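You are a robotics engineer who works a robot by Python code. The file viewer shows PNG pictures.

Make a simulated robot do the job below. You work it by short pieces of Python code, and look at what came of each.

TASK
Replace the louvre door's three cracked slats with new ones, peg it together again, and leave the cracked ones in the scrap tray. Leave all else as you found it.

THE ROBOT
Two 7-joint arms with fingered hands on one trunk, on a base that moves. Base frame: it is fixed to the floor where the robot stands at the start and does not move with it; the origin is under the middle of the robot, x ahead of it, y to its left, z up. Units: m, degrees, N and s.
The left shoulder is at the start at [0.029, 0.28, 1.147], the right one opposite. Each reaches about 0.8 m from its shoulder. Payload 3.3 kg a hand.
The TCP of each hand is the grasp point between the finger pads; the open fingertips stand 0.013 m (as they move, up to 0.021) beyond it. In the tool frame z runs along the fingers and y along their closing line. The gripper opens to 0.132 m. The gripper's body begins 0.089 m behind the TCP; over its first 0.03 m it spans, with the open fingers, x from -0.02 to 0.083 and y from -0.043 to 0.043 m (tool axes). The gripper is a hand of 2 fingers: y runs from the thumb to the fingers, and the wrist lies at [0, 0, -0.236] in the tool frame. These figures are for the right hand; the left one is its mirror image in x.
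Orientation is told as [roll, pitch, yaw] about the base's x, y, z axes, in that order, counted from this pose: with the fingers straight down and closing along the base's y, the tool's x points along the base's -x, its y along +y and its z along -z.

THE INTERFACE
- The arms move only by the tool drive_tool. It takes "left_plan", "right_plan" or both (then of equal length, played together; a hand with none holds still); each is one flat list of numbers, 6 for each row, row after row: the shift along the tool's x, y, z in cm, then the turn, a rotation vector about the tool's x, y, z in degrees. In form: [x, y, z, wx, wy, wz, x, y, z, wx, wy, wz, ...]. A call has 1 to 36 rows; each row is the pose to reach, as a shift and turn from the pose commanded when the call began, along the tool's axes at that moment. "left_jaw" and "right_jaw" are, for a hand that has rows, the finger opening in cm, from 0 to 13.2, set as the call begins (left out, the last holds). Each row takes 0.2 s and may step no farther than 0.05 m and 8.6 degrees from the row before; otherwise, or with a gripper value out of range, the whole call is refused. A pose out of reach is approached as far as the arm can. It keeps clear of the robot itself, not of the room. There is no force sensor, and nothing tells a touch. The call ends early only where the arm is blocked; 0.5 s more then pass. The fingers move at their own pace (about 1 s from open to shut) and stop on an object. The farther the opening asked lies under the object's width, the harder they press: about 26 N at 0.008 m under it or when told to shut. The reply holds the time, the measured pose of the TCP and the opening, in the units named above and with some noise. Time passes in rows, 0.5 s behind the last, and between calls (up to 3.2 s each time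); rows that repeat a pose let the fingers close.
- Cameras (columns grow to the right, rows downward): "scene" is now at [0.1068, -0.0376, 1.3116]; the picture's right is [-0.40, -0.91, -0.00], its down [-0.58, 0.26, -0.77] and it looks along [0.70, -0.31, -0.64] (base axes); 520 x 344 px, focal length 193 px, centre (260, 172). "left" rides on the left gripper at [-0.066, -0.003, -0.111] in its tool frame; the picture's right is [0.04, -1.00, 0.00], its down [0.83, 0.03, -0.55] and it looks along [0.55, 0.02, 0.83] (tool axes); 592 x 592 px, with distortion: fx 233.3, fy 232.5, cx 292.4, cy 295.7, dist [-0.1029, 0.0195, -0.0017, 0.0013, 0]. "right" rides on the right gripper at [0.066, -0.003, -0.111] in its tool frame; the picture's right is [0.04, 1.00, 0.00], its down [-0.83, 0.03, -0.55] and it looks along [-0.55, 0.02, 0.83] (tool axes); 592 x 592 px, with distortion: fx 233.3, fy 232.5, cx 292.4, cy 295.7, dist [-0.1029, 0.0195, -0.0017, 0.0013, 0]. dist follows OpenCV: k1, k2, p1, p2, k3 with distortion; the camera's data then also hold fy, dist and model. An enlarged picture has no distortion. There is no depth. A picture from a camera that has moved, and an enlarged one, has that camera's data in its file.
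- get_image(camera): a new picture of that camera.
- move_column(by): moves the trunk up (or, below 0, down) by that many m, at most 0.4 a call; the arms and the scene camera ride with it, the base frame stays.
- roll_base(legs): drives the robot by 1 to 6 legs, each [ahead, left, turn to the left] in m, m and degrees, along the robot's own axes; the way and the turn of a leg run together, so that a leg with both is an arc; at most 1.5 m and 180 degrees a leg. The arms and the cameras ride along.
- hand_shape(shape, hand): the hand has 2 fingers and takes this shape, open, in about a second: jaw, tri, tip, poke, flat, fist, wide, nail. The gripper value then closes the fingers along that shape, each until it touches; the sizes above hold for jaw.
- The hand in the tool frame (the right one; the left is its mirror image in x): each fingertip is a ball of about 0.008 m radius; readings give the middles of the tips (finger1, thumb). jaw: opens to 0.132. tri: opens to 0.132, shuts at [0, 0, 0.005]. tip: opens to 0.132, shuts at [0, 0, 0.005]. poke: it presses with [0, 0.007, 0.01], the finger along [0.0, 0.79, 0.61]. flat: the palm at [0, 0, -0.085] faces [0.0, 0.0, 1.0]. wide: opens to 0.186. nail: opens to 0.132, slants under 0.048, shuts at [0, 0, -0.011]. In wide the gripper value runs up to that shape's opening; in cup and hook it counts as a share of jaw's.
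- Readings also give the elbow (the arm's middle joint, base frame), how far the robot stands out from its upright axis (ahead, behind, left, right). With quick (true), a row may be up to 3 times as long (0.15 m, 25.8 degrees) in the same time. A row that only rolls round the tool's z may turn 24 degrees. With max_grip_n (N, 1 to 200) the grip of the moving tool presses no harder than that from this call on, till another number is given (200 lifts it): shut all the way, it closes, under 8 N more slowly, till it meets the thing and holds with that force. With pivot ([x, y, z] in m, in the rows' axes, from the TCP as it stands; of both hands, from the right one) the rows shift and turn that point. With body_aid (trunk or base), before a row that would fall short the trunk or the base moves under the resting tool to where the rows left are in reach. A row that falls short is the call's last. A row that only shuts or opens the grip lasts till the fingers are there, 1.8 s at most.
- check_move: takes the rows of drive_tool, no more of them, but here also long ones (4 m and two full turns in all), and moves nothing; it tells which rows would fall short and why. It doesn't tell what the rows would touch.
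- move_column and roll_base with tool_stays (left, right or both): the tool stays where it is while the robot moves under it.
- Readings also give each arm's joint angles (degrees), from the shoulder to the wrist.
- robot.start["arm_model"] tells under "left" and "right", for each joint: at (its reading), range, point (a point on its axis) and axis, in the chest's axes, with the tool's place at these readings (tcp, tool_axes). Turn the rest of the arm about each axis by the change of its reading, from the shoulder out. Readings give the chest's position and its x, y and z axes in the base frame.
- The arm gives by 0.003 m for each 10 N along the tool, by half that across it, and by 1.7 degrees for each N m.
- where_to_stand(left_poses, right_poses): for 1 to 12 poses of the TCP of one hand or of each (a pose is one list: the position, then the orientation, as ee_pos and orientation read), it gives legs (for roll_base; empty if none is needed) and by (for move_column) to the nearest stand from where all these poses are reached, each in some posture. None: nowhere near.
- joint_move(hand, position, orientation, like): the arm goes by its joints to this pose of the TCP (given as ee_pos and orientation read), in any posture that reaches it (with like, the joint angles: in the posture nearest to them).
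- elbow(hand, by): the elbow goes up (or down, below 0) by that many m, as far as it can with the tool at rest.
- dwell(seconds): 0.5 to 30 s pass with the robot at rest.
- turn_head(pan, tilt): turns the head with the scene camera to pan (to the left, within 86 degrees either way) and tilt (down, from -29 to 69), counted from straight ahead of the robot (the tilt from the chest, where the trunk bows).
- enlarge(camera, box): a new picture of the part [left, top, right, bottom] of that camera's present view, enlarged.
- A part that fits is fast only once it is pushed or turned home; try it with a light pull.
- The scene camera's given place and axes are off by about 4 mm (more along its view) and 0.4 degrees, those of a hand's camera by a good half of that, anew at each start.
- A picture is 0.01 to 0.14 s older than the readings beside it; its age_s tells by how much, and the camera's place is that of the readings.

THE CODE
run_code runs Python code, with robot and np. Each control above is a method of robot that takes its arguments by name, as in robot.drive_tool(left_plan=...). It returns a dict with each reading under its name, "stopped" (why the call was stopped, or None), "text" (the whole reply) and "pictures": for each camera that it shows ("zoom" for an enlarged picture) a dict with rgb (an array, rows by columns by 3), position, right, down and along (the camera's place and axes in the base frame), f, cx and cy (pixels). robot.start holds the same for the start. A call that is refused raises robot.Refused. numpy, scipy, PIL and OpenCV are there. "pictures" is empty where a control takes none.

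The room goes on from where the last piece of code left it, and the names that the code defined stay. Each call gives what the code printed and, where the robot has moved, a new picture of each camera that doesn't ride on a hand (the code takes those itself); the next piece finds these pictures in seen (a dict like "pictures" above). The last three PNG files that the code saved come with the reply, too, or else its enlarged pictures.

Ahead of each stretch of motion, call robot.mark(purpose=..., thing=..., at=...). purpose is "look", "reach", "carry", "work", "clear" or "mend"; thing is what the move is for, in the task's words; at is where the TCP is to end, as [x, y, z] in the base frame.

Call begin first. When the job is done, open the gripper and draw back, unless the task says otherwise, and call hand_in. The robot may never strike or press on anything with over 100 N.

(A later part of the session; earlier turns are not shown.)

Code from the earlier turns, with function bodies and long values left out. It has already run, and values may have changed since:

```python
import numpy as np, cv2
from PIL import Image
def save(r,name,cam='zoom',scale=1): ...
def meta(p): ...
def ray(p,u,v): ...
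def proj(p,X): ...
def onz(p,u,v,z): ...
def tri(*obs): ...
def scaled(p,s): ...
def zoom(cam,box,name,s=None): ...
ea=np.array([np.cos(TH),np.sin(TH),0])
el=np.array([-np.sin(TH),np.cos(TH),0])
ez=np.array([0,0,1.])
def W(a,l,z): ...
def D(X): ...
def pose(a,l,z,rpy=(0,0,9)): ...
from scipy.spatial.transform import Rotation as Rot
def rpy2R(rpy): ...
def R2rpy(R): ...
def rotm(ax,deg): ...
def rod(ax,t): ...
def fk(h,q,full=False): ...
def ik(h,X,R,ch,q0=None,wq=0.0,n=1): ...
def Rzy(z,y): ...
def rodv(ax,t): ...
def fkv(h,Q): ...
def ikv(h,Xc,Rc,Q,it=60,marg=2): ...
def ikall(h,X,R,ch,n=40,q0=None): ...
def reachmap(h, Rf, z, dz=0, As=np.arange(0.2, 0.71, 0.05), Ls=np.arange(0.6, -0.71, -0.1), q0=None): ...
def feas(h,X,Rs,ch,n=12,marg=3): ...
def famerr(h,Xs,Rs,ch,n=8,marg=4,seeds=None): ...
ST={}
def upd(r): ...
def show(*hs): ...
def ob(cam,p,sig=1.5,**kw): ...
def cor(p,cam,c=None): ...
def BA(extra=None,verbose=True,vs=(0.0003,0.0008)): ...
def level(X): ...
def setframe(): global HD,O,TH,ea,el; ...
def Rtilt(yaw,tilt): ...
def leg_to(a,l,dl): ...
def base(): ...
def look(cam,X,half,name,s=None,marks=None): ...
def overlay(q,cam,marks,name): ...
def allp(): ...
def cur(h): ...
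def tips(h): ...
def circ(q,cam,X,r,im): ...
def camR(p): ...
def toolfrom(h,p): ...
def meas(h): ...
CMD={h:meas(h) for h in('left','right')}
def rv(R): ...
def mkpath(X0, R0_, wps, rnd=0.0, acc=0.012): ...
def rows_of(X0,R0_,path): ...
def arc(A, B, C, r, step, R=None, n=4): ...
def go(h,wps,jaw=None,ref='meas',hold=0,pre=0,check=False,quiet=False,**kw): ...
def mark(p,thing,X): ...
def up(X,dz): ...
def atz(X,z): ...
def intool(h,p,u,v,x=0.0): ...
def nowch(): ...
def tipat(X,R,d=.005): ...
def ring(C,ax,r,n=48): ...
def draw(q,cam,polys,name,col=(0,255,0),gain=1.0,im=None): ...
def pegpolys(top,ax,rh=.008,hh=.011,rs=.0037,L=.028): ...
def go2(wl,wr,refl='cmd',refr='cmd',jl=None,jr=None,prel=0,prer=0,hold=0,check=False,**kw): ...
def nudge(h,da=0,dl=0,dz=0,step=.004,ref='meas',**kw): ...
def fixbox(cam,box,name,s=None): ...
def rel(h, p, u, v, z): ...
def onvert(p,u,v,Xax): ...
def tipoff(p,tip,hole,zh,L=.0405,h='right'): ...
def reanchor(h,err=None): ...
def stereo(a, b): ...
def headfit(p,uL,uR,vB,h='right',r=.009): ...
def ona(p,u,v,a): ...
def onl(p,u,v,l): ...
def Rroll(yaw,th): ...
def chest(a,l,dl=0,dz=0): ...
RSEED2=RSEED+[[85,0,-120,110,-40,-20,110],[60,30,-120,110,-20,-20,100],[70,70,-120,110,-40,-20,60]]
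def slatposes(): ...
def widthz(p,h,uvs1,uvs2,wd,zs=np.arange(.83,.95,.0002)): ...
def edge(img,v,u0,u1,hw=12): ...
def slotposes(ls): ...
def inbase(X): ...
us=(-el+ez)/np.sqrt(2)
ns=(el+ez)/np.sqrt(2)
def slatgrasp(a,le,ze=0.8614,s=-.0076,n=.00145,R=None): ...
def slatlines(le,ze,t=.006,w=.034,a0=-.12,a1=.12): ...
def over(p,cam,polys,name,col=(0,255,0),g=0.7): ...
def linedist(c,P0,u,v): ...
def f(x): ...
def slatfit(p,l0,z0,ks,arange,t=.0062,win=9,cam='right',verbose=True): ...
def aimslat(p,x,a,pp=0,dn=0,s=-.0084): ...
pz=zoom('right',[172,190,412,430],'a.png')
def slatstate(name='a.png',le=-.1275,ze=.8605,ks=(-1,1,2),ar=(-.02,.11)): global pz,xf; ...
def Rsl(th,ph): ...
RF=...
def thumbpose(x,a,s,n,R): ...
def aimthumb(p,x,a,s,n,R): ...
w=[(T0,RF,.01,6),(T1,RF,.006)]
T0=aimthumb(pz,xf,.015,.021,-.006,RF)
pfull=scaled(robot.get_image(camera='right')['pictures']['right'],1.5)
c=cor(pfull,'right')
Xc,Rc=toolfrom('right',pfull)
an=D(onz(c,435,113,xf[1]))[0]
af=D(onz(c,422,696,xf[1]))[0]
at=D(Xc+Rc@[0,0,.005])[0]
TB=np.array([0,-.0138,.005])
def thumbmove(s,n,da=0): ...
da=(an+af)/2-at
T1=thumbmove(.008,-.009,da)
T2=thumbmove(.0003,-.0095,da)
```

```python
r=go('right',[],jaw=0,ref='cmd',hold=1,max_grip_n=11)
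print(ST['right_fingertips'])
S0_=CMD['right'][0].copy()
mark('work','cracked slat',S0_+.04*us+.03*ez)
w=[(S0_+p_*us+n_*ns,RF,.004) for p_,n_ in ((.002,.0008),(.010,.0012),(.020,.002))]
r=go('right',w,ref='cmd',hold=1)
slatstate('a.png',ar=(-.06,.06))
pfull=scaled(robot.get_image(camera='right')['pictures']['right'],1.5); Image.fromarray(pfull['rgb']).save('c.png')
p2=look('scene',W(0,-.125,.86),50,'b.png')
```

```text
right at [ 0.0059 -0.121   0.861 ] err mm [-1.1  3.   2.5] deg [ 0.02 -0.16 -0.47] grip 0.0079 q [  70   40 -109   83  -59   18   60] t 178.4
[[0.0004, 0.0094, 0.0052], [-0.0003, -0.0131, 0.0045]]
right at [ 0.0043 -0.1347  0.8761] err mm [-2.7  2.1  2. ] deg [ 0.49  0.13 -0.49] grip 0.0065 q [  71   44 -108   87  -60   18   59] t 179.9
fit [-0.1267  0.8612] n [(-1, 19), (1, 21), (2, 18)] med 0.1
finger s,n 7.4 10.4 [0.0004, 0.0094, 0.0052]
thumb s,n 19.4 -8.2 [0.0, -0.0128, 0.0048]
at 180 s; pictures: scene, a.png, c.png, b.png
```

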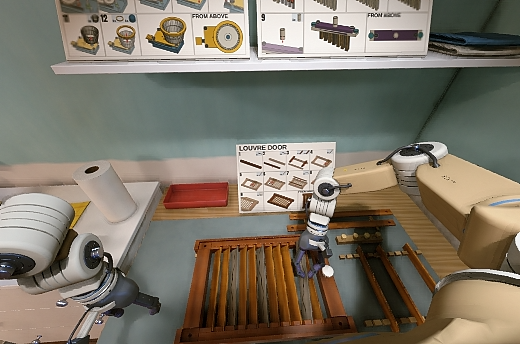

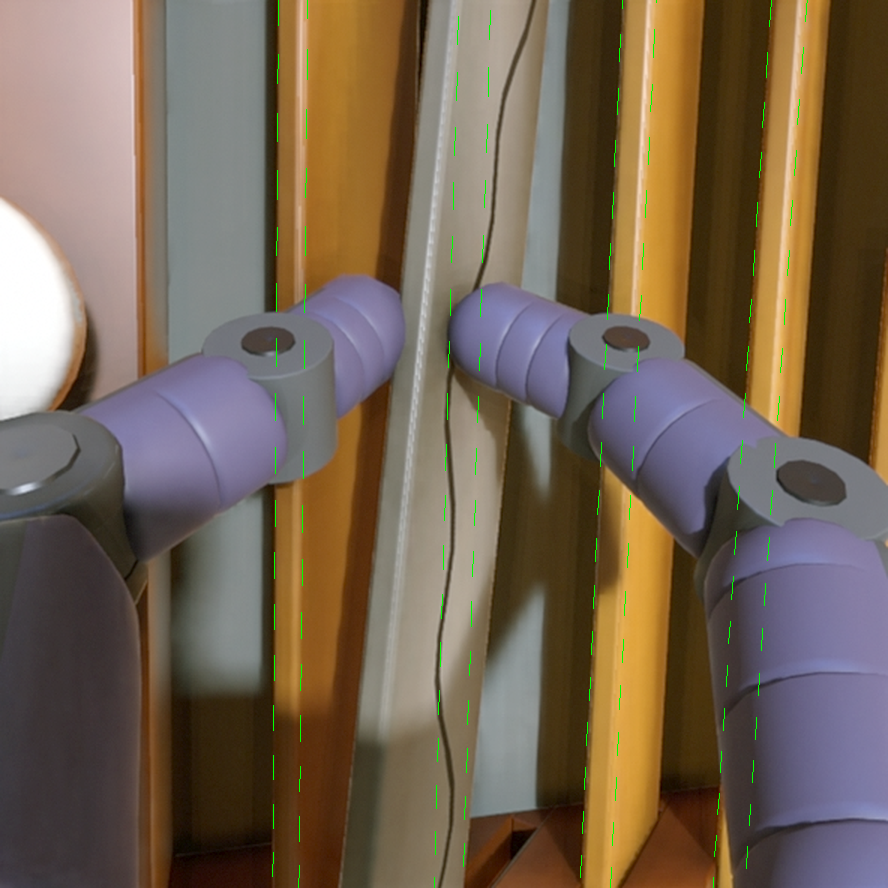

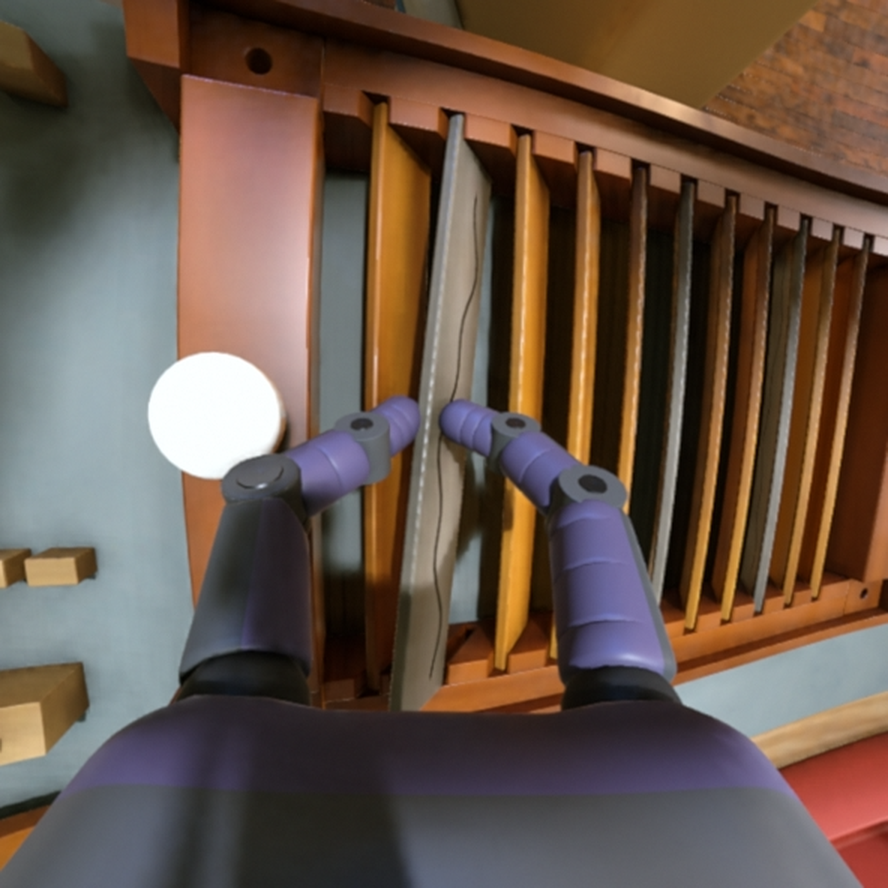

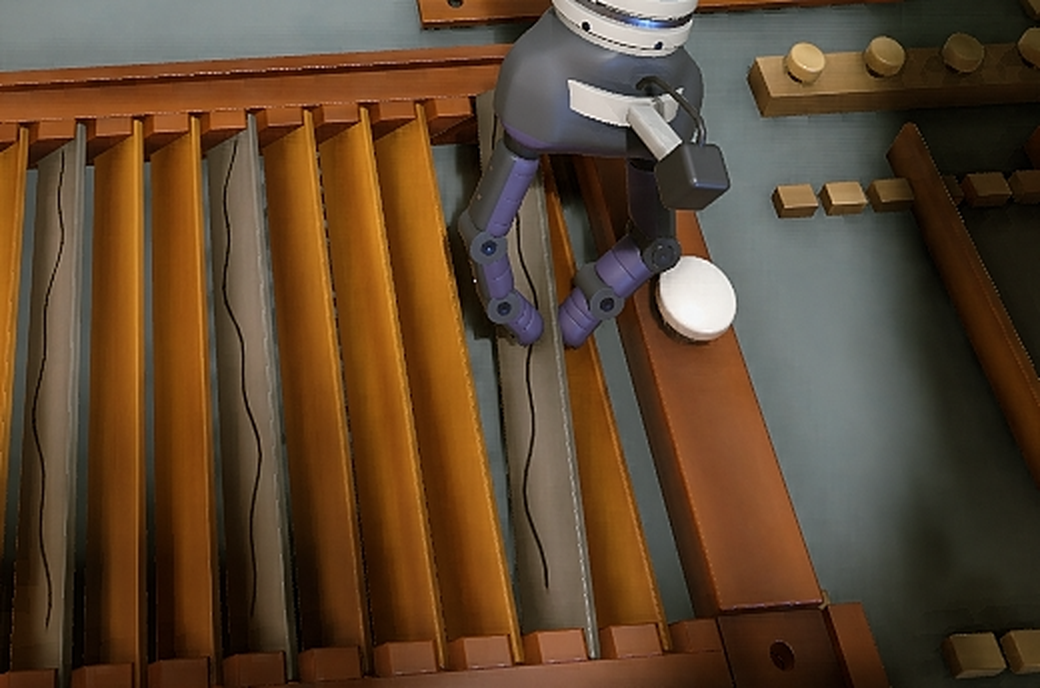

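```python
S1_=CMD['right'][0].copy()
w=[(S1_+.006*us+.004*ns+.001*ea,RF,.004),(S1_+.008*us+.005*ns+.0145*ea,RF,.004)]
r=go('right',w,ref='cmd',hold=1)
print(ST['right_fingertips'])
pz=zoom('right',[172,190,412,430],'a.png')
pfull=scaled(robot.get_image(camera='right')['pictures']['right'],1.5); Image.fromarray(pfull['rgb']).save('c.png')
p2=look('scene',W(0,-.125,.86),50,'b.png')
```

```text
right at [ 0.0194 -0.1396  0.886 ] err mm [-2.1 -0.7  2.7] deg [ 0.09  0.05 -0.44] grip 0.0045 q [  73   44 -108   84  -62   20   58] t 181.6
[[0.0002, 0.0084, 0.0049], [-0.0003, -0.0107, 0.0044]]
at 182 s; pictures: scene, a.png, c.png, b.png
```

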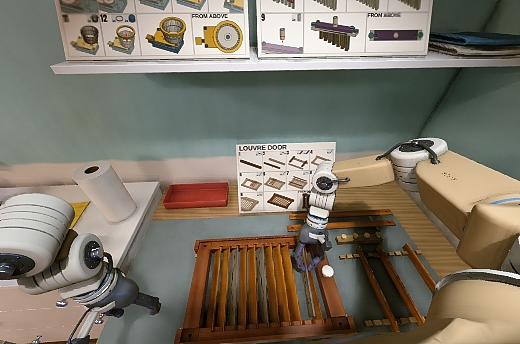

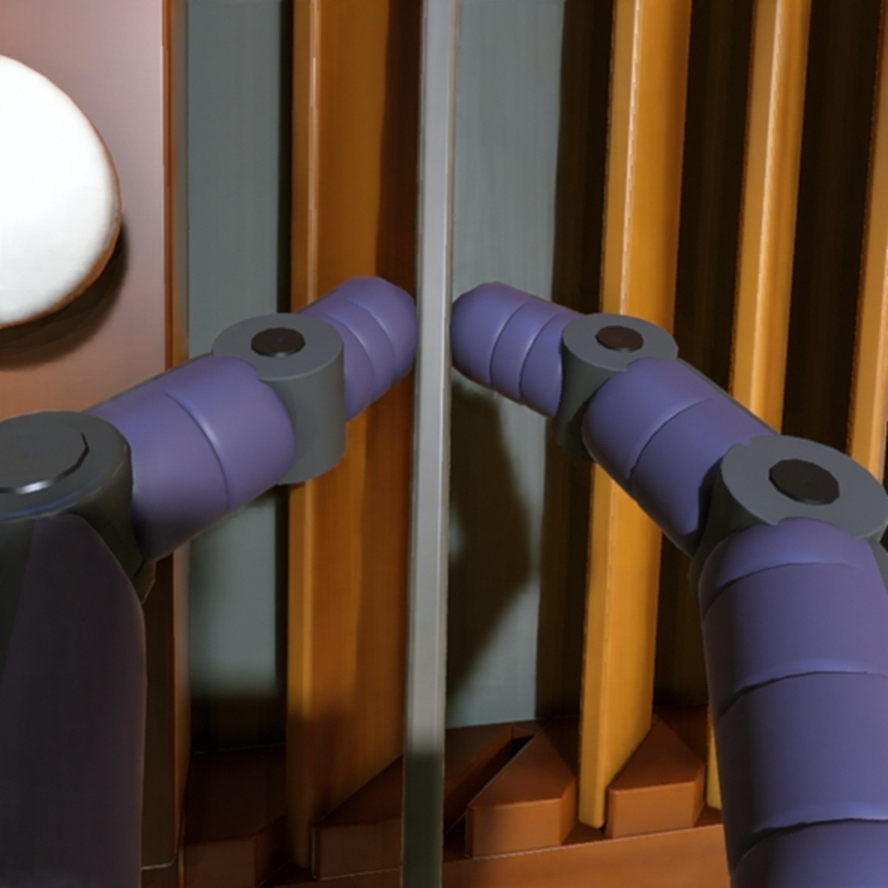

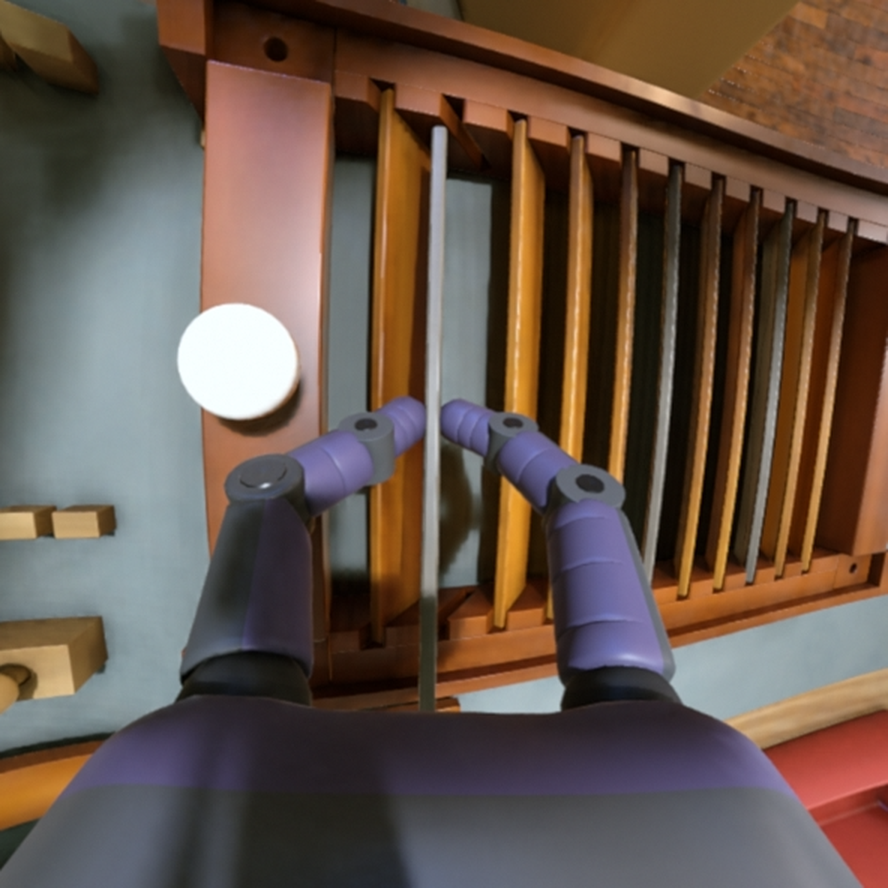

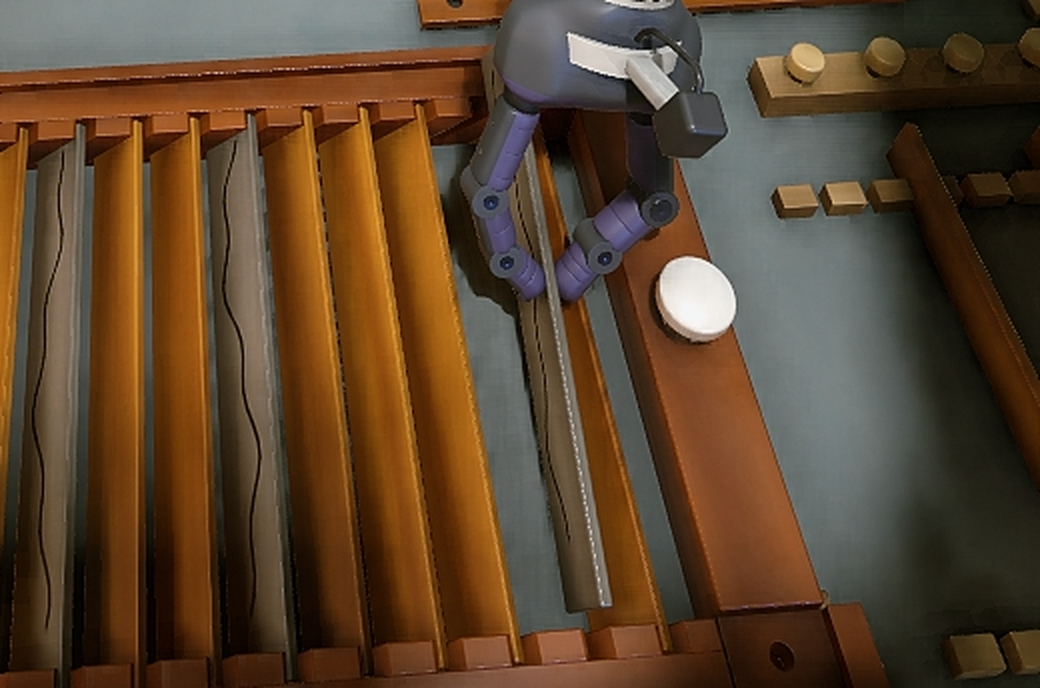

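```python
Xc,Rc=toolfrom('right',pfull)
N_,res=tri((cor(pfull,'right'),440,128),(cor(p2,'scene'),606,604)); print(D(N_),res)
Gp=Xc+Rc@[0,0,.0047]; v=Gp+(-Rroll(0,12)[:,2])*.005-N_; print('len',np.linalg.norm(v),'pitch',np.degrees(np.arcsin(v@(-Rroll(0,12)[:,2])/np.linalg.norm(v))))
# tray poses
for st in [(-.355,.28,35),(-.355,.30,35),(-.355,.28,40),(-.355,.26,40),(-.355,.31,30)]:
    ch=chest(*st,0)
    Xs=[];Rs=[]
    for th in (20,30,40):
        for ph in (10,20):
            Xs.append(W(.385,.275,.868)); Rs.append(rotm(ez,-90)@Rsl(th,ph))
    e,Q=famerr('right',Xs,Rs,ch,seeds=RSEED2)
    Xs2=[W(0,l-.003+dl,.86+dz) for l in (-.008,.082) for dl,dz in ((0,0),(-.02,.06))]
    out=[]
    for ph in (0,15,28):
        e2,Q2=famerr('right',Xs2,[Rsl(12,ph)]*4,ch,seeds=RSEED2); out.append((e2*1e3).round(0))
    print(st,(e*1e3).round(0),out,Q[3].round(0),Q2[3].round(0))
```

```text
[-0.1028 -0.1362  0.8656] [0.0008, 0.0008]
len 0.12191102138671535 pitch 10.146459209893761
(-0.355, 0.28, 35) [9. 5. 0. 0. 0. 0.] [array([0., 0., 0., 0.]), array([0., 0., 0., 0.]), array([0., 0., 0., 0.])] [  67.   31. -116.   37.  -16.    4.  142.] [  98.   76. -143.  109.  -49.   19.   60.]
(-0.355, 0.3, 35) [2. 1. 0. 0. 0. 0.] [array([0., 0., 0., 0.]), array([0., 0., 0., 0.]), array([0., 0., 0., 0.])] [  66.   36. -109.   41.  -18.    2.  136.] [  99.   79. -143.  108.  -52.   19.   55.]
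(-0.355, 0.28, 40) [0. 0. 0. 0. 0. 0.] [array([0., 0., 0., 0.]), array([0., 0., 0., 0.]), array([0., 0., 0., 0.])] [ 44.  41. -52.  47. -32. -17. 100.] [  90.   87. -133.  112.  -54.   15.   57.]
(-0.355, 0.26, 40) [0. 0. 0. 0. 0. 0.] [array([0., 0., 0., 0.]), array([0., 0., 0., 0.]), array([0., 0., 0., 0.])] [ 46.  38. -51.  44. -31. -18.  98.] [  86.   84. -129.  113.  -52.   14.   61.]
(-0.355, 0.31, 30) [25. 19.  0.  0.  0.  0.] [array([0., 0., 0., 0.]), array([0., 0., 0., 0.]), array([0., 0., 0., 0.])] [  64.   20. -117.   18.  -16.   16.  138.] [  98.   70. -143.  104.  -50.   23.   55.]
at 182 s; pictures: none, as the robot has not moved
```

```python
pt=look('scene',W(.398,.279,.85),30,'a.png')
def rect(a0,a1,l0,l1,z): return [W(a0,l0,z),W(a1,l0,z),W(a1,l1,z),W(a0,l1,z),W(a0,l0,z)]
draw(pt,'scene',[rect(.338,.458,.137,.42,.865),rect(.338,.458,.137,.42,.826)],'a.png')
for st in [(-.37,.285,38),(-.37,.30,40),(-.37,.28,42)]:
    ch=chest(*st,0)
    Xs=[];Rs=[]
    for th in (20,25,30):
        for a in (.39,.41):
            Xs.append(W(a,.278,.864)); Rs.append(rotm(ez,-90)@Rsl(th,28))
    e,Q=famerr('right',Xs,Rs,ch,seeds=RSEED2)
    Xs2=[W(0,l-.003+dl,.86+dz) for l in (-.008,.082) for dl,dz in ((0,0),(-.02,.06))]
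    e2,Q2=famerr('right',Xs2,[Rsl(12,28)]*4,ch,seeds=RSEED2)
    print(st,(e*1e3).round(0),(e2*1e3).round(0),Q[2].round(0),Q2[0].round(0),Q2[3].round(0))
```

```text
(-0.37, 0.285, 38) [16. 32.  5. 22.  0. 13.] [0. 0. 0. 0.] [  62.   30. -126.   18.   -0.   27.  156.] [  76.   80. -137.   92.  -40.   25.   43.] [ 61.  84. -98. 106. -61.  17.  53.]
(-0.37, 0.3, 40) [ 7. 23.  0. 14.  0.  4.] [0. 0. 0. 0.] [  61.   37. -116.   24.   -5.   25.  145.] [  79.   83. -143.   91.  -38.   26.   41.] [  90.   88. -132.  107.  -57.   18.   51.]
(-0.37, 0.28, 42) [ 2. 20.  0. 11.  0.  0.] [0. 0. 0. 0.] [  62.   40. -117.   30.   -5.   21.  147.] [  54.   86. -115.   94.  -41.   23.   42.] [  82.   89. -125.  110.  -55.   17.   54.]
at 182 s; pictures: a.png
```

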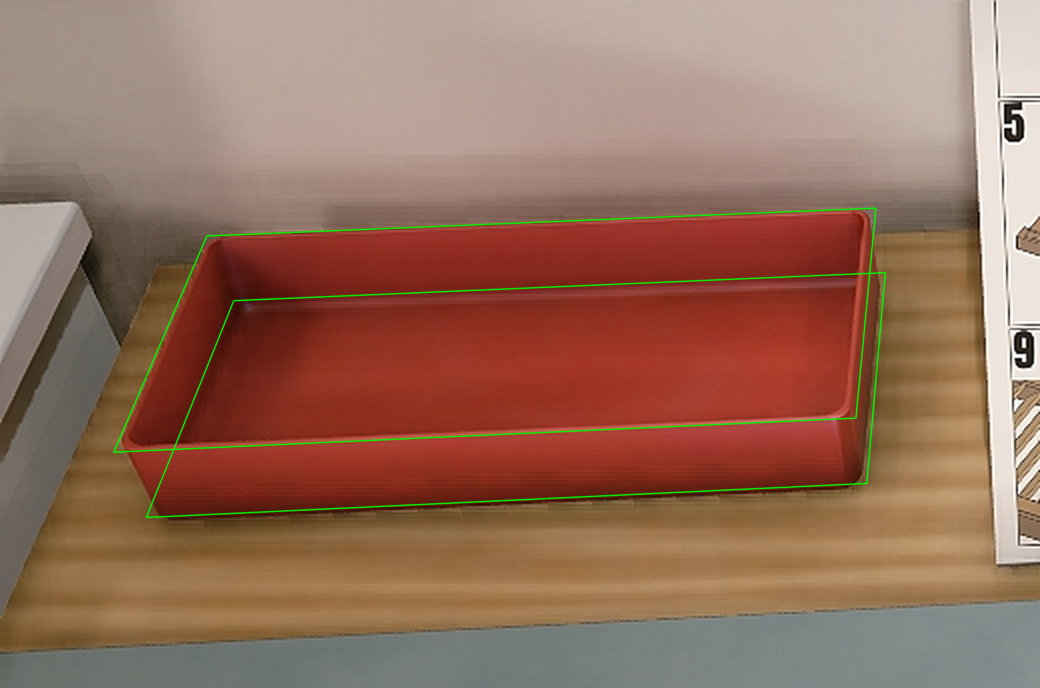

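```python
TR1=W(.398,.279,.862)
mark('carry','cracked slat',TR1)
S2_=CMD['right'][0].copy()
r=go('right',[(S2_+.010*ez-.003*el,RF,.008),(S2_+.03*ez-.006*el,RF,.015),(S2_+.068*ez+.01*ea,RF,.02)],ref='cmd')
lg=leg_to(-.368,.297,41); print(lg)
r=upd(robot.roll_base(legs=[lg])); print(r['stopped']); base()
for h in ('left','right'): CMD[h]=meas(h); print(h,D(CMD[h][0]))
pfull=scaled(robot.get_image(camera='right')['pictures']['right'],1.5); Image.fromarray(pfull['rgb']).save('c.png')
print(ST['right_joint angles'],ST['right_fingertips'])
```

```text
right at [ 0.0297 -0.1389  0.9531] err mm [-1.7  0.   1.8] deg [ 0.3  -0.02 -0.38] grip 0.0044 q [  82   48 -106   92  -69   24   62] t 183.2
[0.11827509997104763, 0.2527466400840979, 20.27424055352084]
None
base [-0.3646  0.2903] 40.6 [0.3102, 0.0011, 48.5]
left [-0.2327  0.6274  1.0024]
right [0.0353 0.2681 0.9533]
[82.0, 47.8, -106.3, 92.4, -69.4, 23.7, 61.8] [[0.0002, 0.0084, 0.0049], [0.0, -0.011, 0.0048]]
at 185 s; pictures: scene, c.png
```

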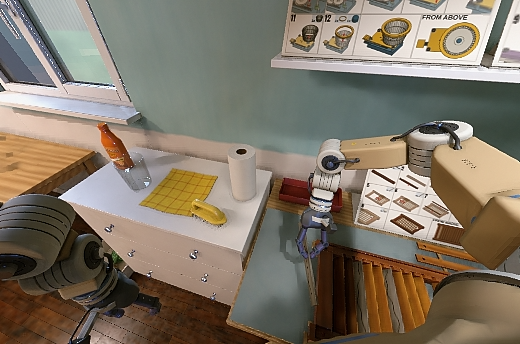

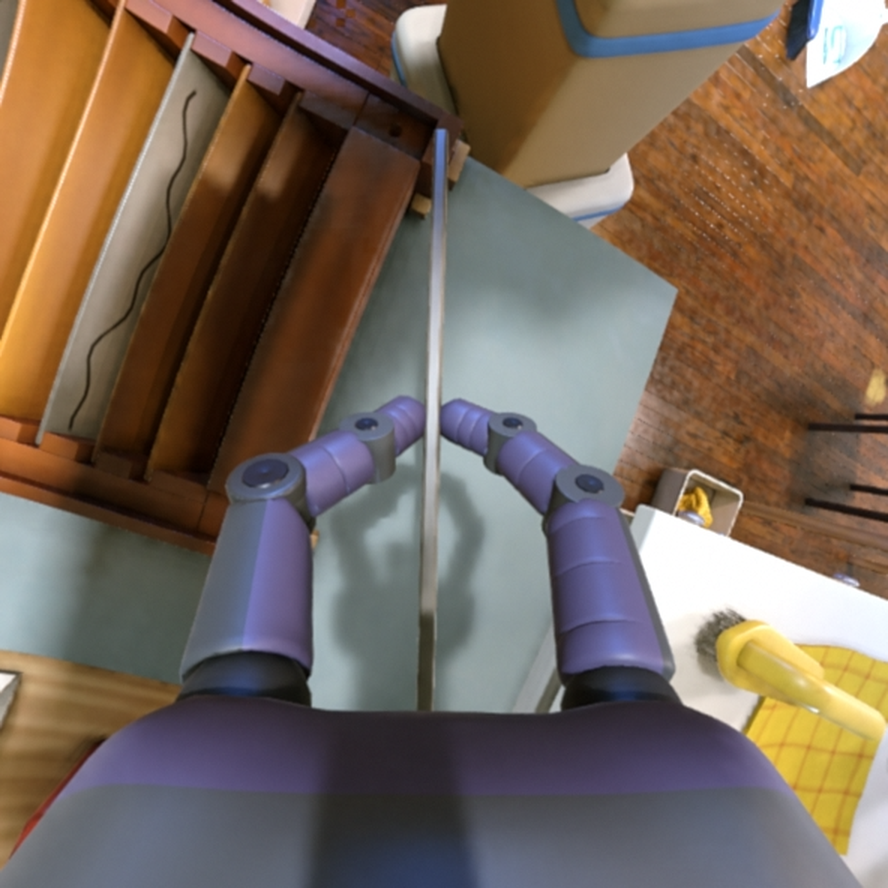

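```python
RT=rotm(ez,-90)@Rsl(27,33)
def slerp(Ra,Rb,f): return Ra@Rot.from_rotvec(rv(Ra.T@Rb)*f).as_matrix()
Xr,Rr=CMD['right']
TR1=W(.392,.277,.864)
w=[(W(.30,.275,.95),slerp(Rr,RT,.9),.04,8.3),(W(.365,.277,.925),RT,.025),(W(.385,.277,.90),RT,.02)]
r=go('right',w+[(TR1,RT,.015)],ref='cmd',check=True)
print(ST['trunk travel left (down, up)'])
```

```text
22 every row is in reach
right fingertips at the last pose, as now bent (base frame): [[1.071, 0.094, 0.863], [1.054, 0.092, 0.854]]
[-0.627, 0.134]
at 185 s; pictures: scene
```

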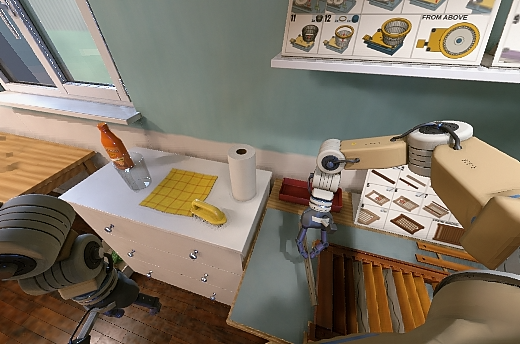

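```python
r=go('right',w,ref='cmd',hold=1)
print([l for l in r['text'].split('\n') if 'reach' in l or 'short' in l])
pfull=scaled(robot.get_image(camera='right')['pictures']['right'],1.5); Image.fromarray(pfull['rgb']).save('c.png')
pt=look('scene',W(.398,.279,.87),32,'a.png')
```

```text
right at [0.3845 0.2751 0.9005] err mm [-0.5 -1.9  0.5] deg [0.26 0.29 0.15] grip 0.0036 q [ 56  51 -85  46 -20  14 121] t 189.6
[]
at 190 s; pictures: scene, c.png, a.png
```

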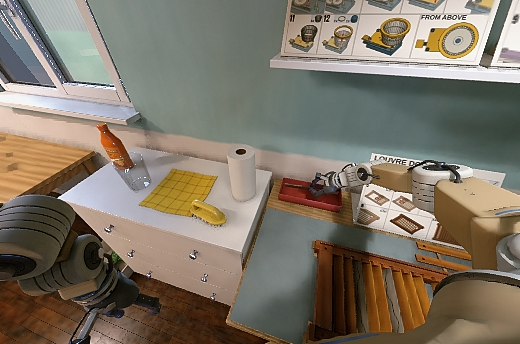

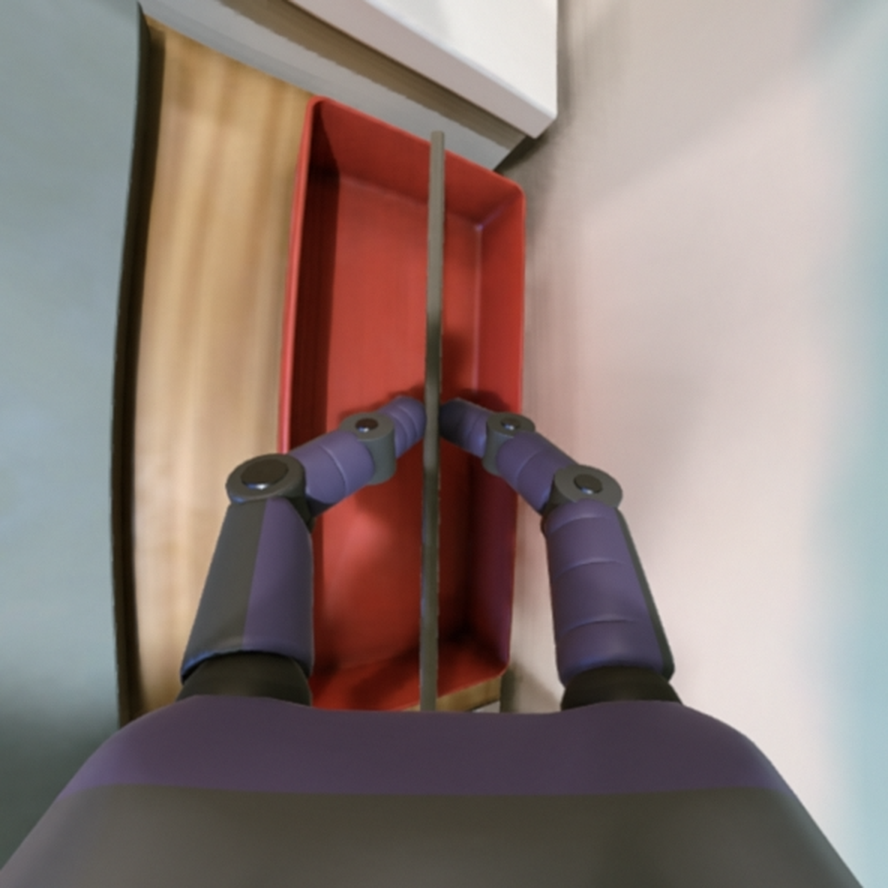

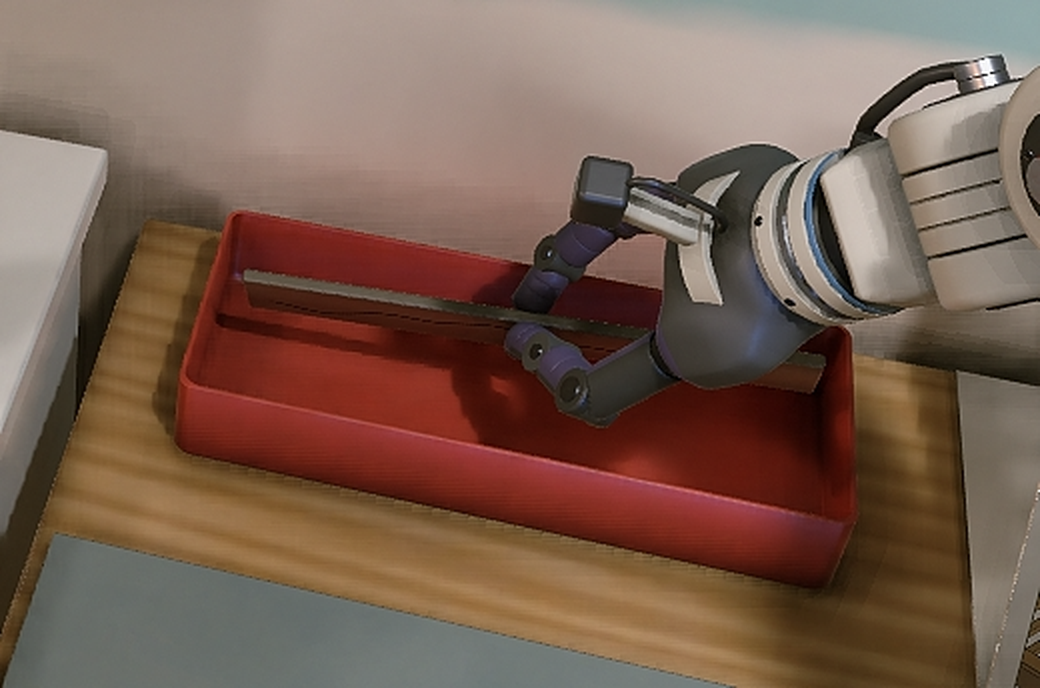

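```python
c=cor(pt,'scene'); print(D(onz(c,247,272,.897)),D(onz(c,824,355,.908)),[D(onz(c,u,v,.865)) for u,v in [(232,212),(180,380),(855,522),(850,328)]])
TR1=W(.396,.278,.864)
r=go('right',[(TR1,RT,.012)],ref='cmd')
print([l for l in r['text'].split('\n') if 'reach' in l or 'short' in l])
pt=look('scene',W(.398,.279,.87),32,'a.png')
pfull=scaled(robot.get_image(camera='right')['pictures']['right'],1.5); Image.fromarray(pfull['rgb']).save('c.png')
```

```text
[0.3826 0.3985 0.897 ] [0.3885 0.1615 0.908 ] [array([0.4556, 0.4169, 0.865 ]), array([0.3416, 0.4175, 0.865 ]), array([0.341 , 0.1397, 0.865 ]), array([0.4563, 0.1387, 0.865 ])]
right at [0.3969 0.2781 0.8632] err mm [ 0.9  0.1 -0.8] deg [ 0.22  0.22 -0.3 ] grip 0.0025 q [  55   35 -102   16   -6   30  134] t 191.1
[]
at 191 s; pictures: scene, a.png, c.png
```

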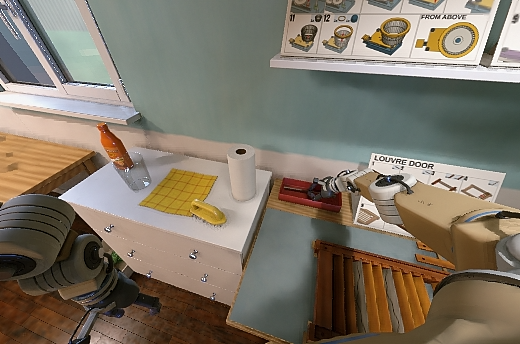

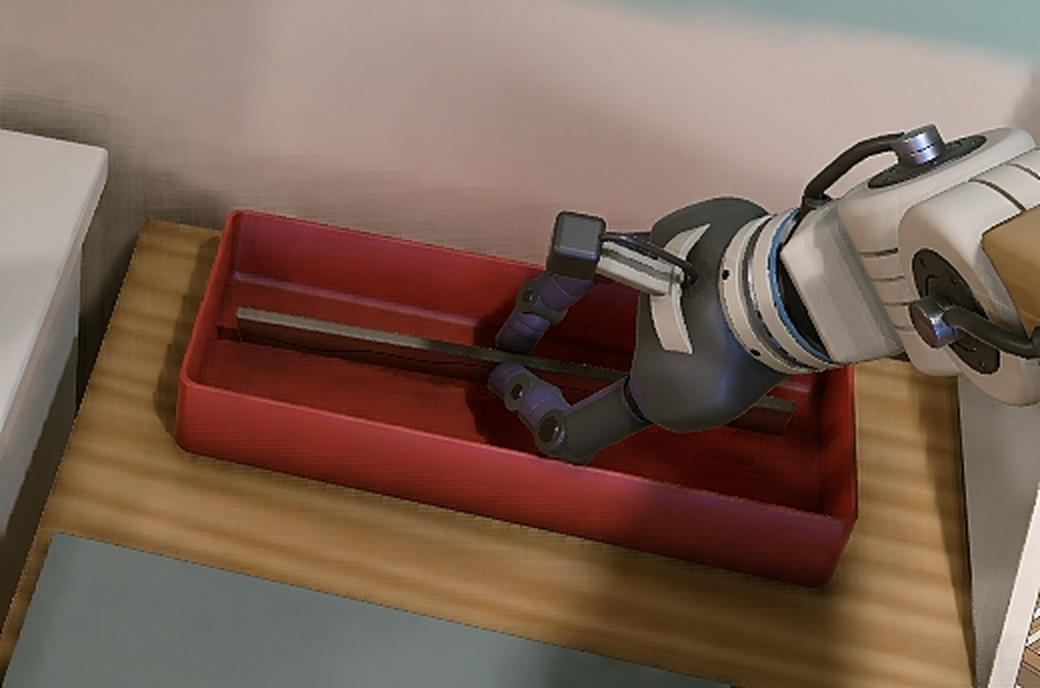

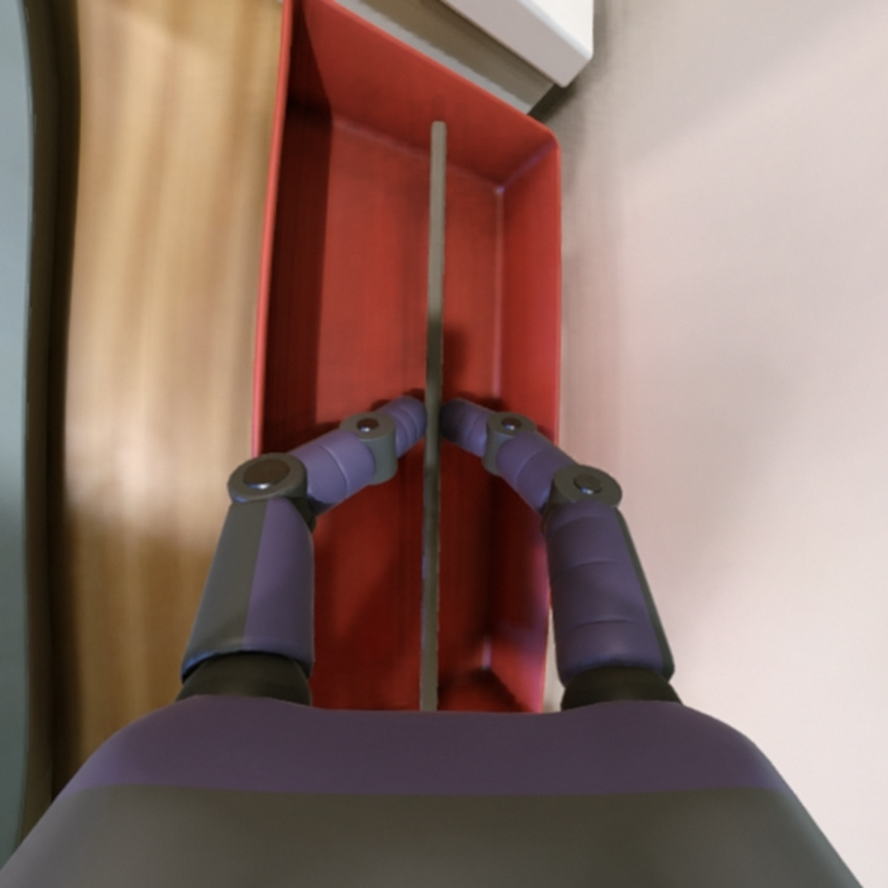

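```python
TB=np.array([0,-.0138,.005])
def approach_from_tray(le):
    P1=thumbpose((le,.8605),.006,.017,-.0065,RF)+np.array([0,0,-.0015]); P0=P1+.02*us+.012*ns
    return [(W(.385,.277,.90),RT,.018),(W(.36,.272,.925),RT,.025),(W(.27,.24,.945),slerp(RT,RF,.2),.04,8.3),(P0+.02*ez+.04*ea,slerp(RT,RF,.93),.04,8.3),(P0,RF,.02),(P1,RF,.01)]
le9=-.1277+.21
w=approach_from_tray(le9)
r=go('right',w,ref='cmd',check=True)
mark('clear','cracked slat',W(.385,.277,.90))
r=go('right',[],ref='cmd',jaw=1.1,hold=2,max_grip_n=200)
mark('reach','cracked slat',W(.006,le9+.004,.861))
r=go('right',w,ref='cmd',hold=2)
print([l for l in r['text'].split('\n') if 'reach' in l or 'short' in l])
slatstate('a.png',le=le9,ks=(-2,-1,0,1,2),ar=(-.06,.06))
pfull=scaled(robot.get_image(camera='right')['pictures']['right'],1.5); Image.fromarray(pfull['rgb']).save('c.png')
pt=look('scene',W(.398,.279,.87),32,'b.png')
```

```text
21 every row is in reach
right fingertips at the last pose, as now bent (base frame): [[0.707, -0.152, 0.869], [0.71, -0.17, 0.866]]
right at [0.3974 0.2773 0.8642] err mm [ 1.4 -0.7  0.2] deg [ 0.05  0.29 -0.34] grip 0.01 q [  56   36 -102   16   -6   30  134] t 192.0
right at [0.0084 0.0767 0.8713] err mm [ 0.1 -1.5 -2.3] deg [ 0.03  0.18 -0.05] grip 0.0099 q [  59   80 -108   99  -48   17   52] t 196.7
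[]
fit [0.0823 0.8597] n [(-2, 15), (-1, 6), (0, 26), (1, 20), (2, 17)] med 0.47
finger s,n 1.5 12.9 [-0.0006, 0.0131, 0.0045]
thumb s,n 16.5 -9.8 [0.0001, -0.0141, 0.0046]
at 197 s; pictures: scene, a.png, c.png, b.png
```

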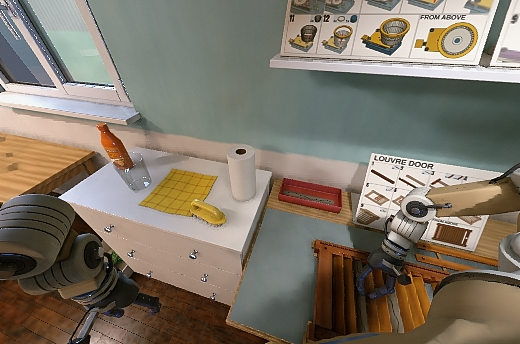

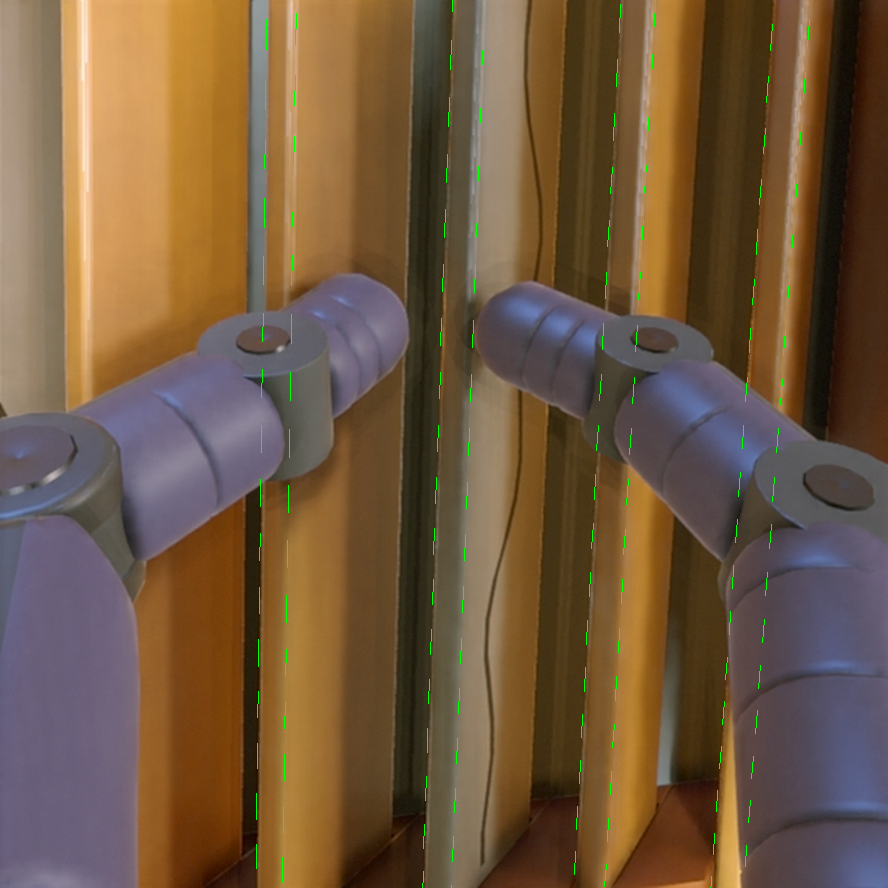

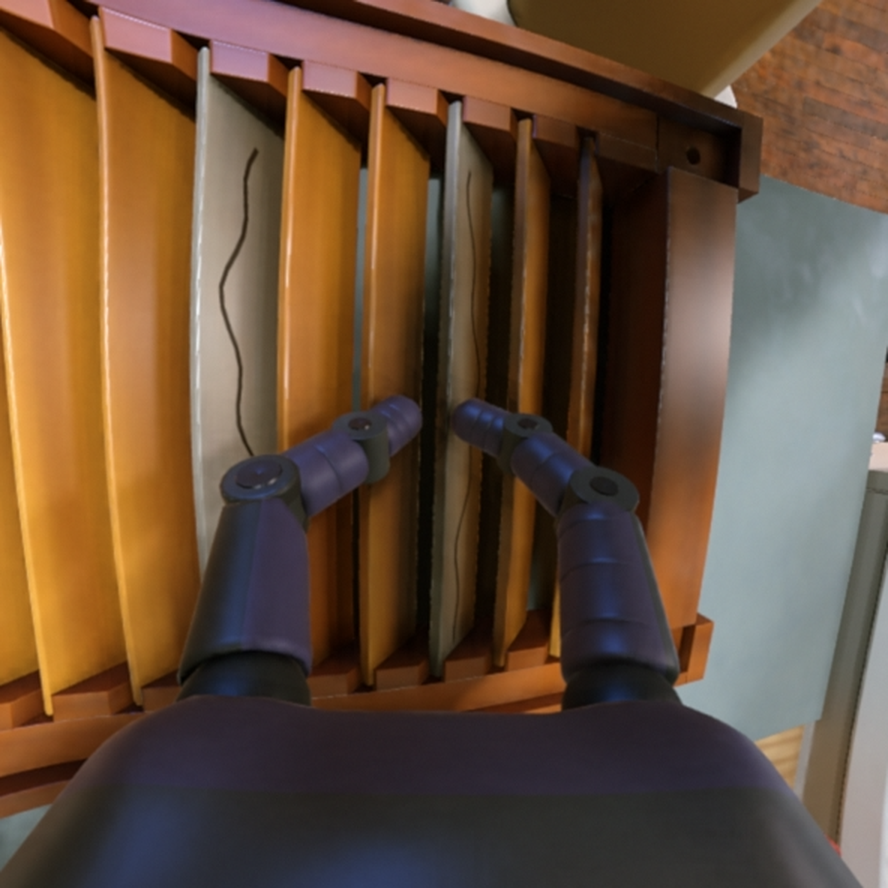

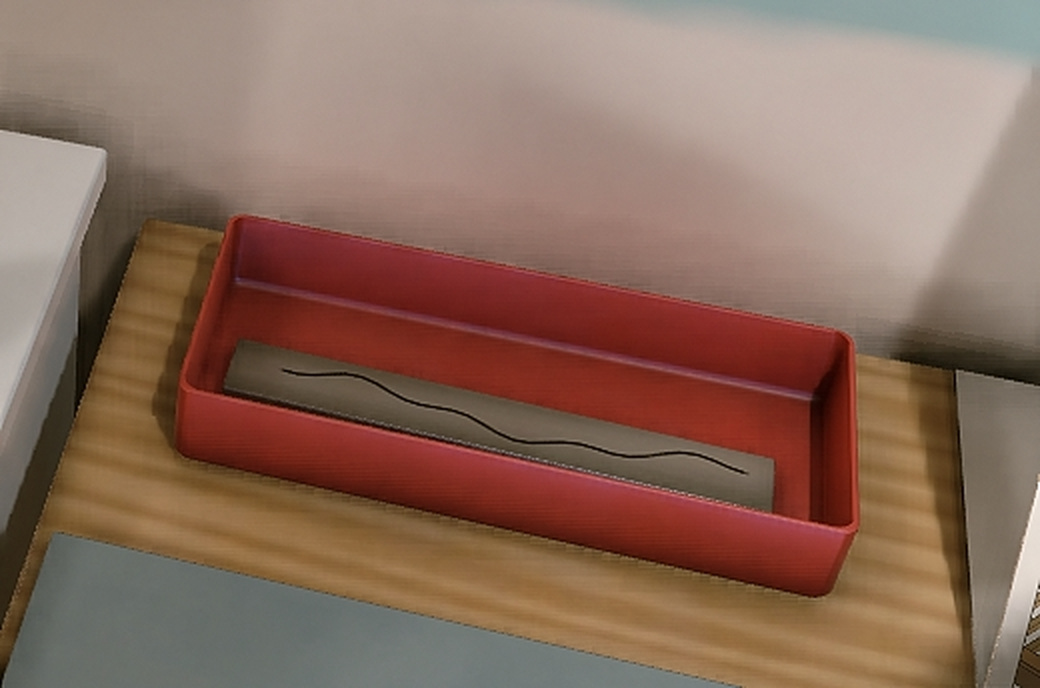

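```python
c=cor(pfull,'right'); Xc,Rc=toolfrom('right',pfull)
an=D(onz(c,455,102,xf[1]))[0]; af=D(onz(c,435,678,xf[1]))[0]; at=D(Xc+Rc@[0,0,.005])[0]; print(an,af,(an+af)/2,at)
da=(an+af)/2+.003-at
T1=thumbmove(.010,-.0088,da); T2=thumbmove(.0003,-.0090,da)
r=go('right',[(T1,RF,.004),(T2,RF,.003)],ref='cmd',hold=1)
slatstate('a.png',le=le9,ks=(-2,-1,1,2),ar=(-.06,.06))
```

```text
-0.11932971457253429 0.12199542899140162 0.0013328572094336646 0.006071052798505588
right at [0.0074 0.0873 0.8624] err mm [ 0.8 -2.6 -0.6] deg [-0.    0.21 -0.15] grip 0.0112 q [  57   77 -108   99  -47   16   54] t 198.3
fit [0.0816 0.8602] n [(-2, 0), (-1, 13), (1, 21), (2, 19)] med 0.41
finger s,n -13.2 14.3 [-0.0006, 0.0131, 0.0045]
thumb s,n 1.8 -9.7 [-0.0002, -0.0152, 0.0052]
at 198 s; pictures: scene, a.png
```

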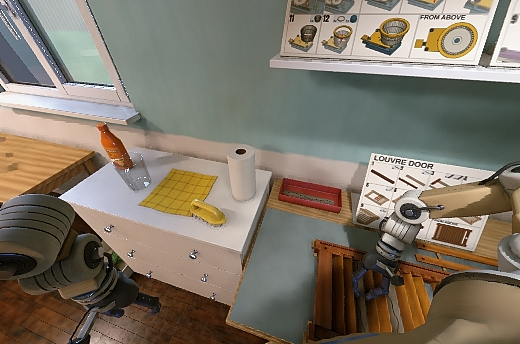

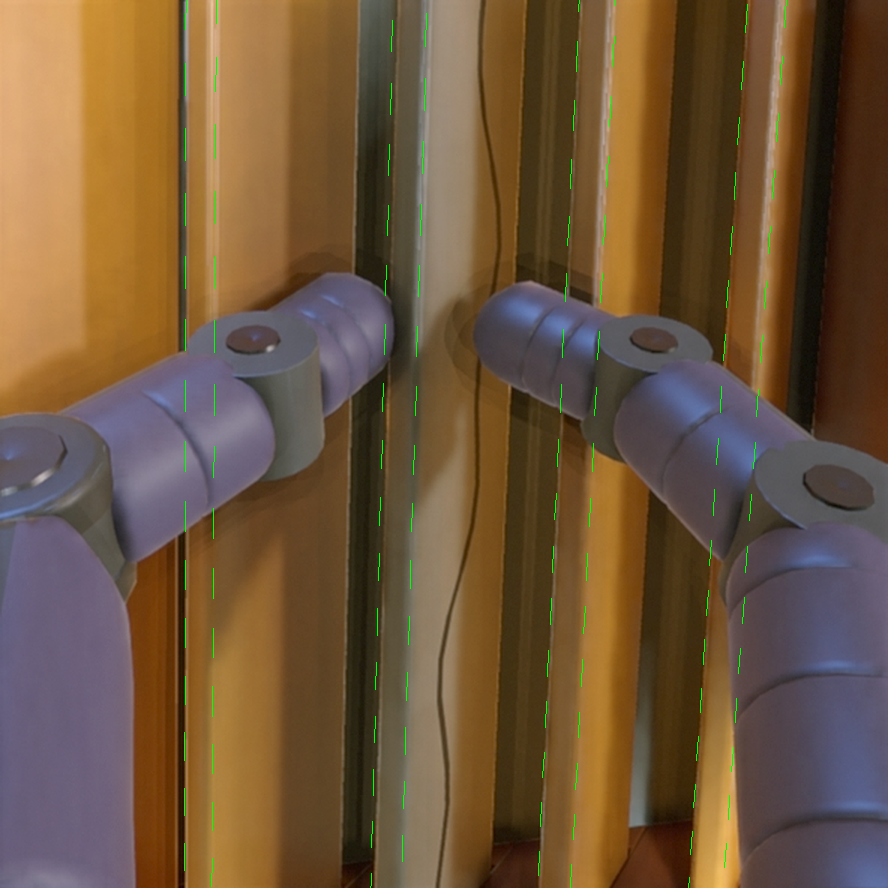

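```python
r=go('right',[],jaw=0,ref='cmd',hold=1,max_grip_n=11)
print(ST['right_fingertips'])
S0_=CMD['right'][0].copy()
mark('work','cracked slat',S0_+.03*us+.014*ea)
w=[(S0_+p_*us+n_*ns,RF,.005) for p_,n_ in ((.002,-.0002),(.010,.0002),(.020,.001),(.026,.004))]
r=go('right',w,ref='cmd')
print(ST['right_fingertips'])
pfull=scaled(robot.get_image(camera='right')['pictures']['right'],1.5); Image.fromarray(pfull['rgb']).save('c.png')
p2=look('scene',W(0,.08,.86),50,'b.png')
```

```text
right at [0.007  0.0878 0.8631] err mm [ 0.4 -2.   0.1] deg [ 0.35  0.11 -0.04] grip 0.0066 q [  57   77 -108   98  -46   16   54] t 199.5
[[-0.0004, 0.0073, 0.0048], [-0.0002, -0.0152, 0.0052]]
right at [0.0059 0.073  0.8832] err mm [-0.7 -1.3 -1. ] deg [ 0.23  0.15 -0.06] grip 0.0 q [  59   82 -107  102  -50   17   52] t 201.3
[[0.0004, 0.0028, 0.0041], [0.0001, -0.0065, 0.0042]]
at 201 s; pictures: scene, c.png, b.png
```

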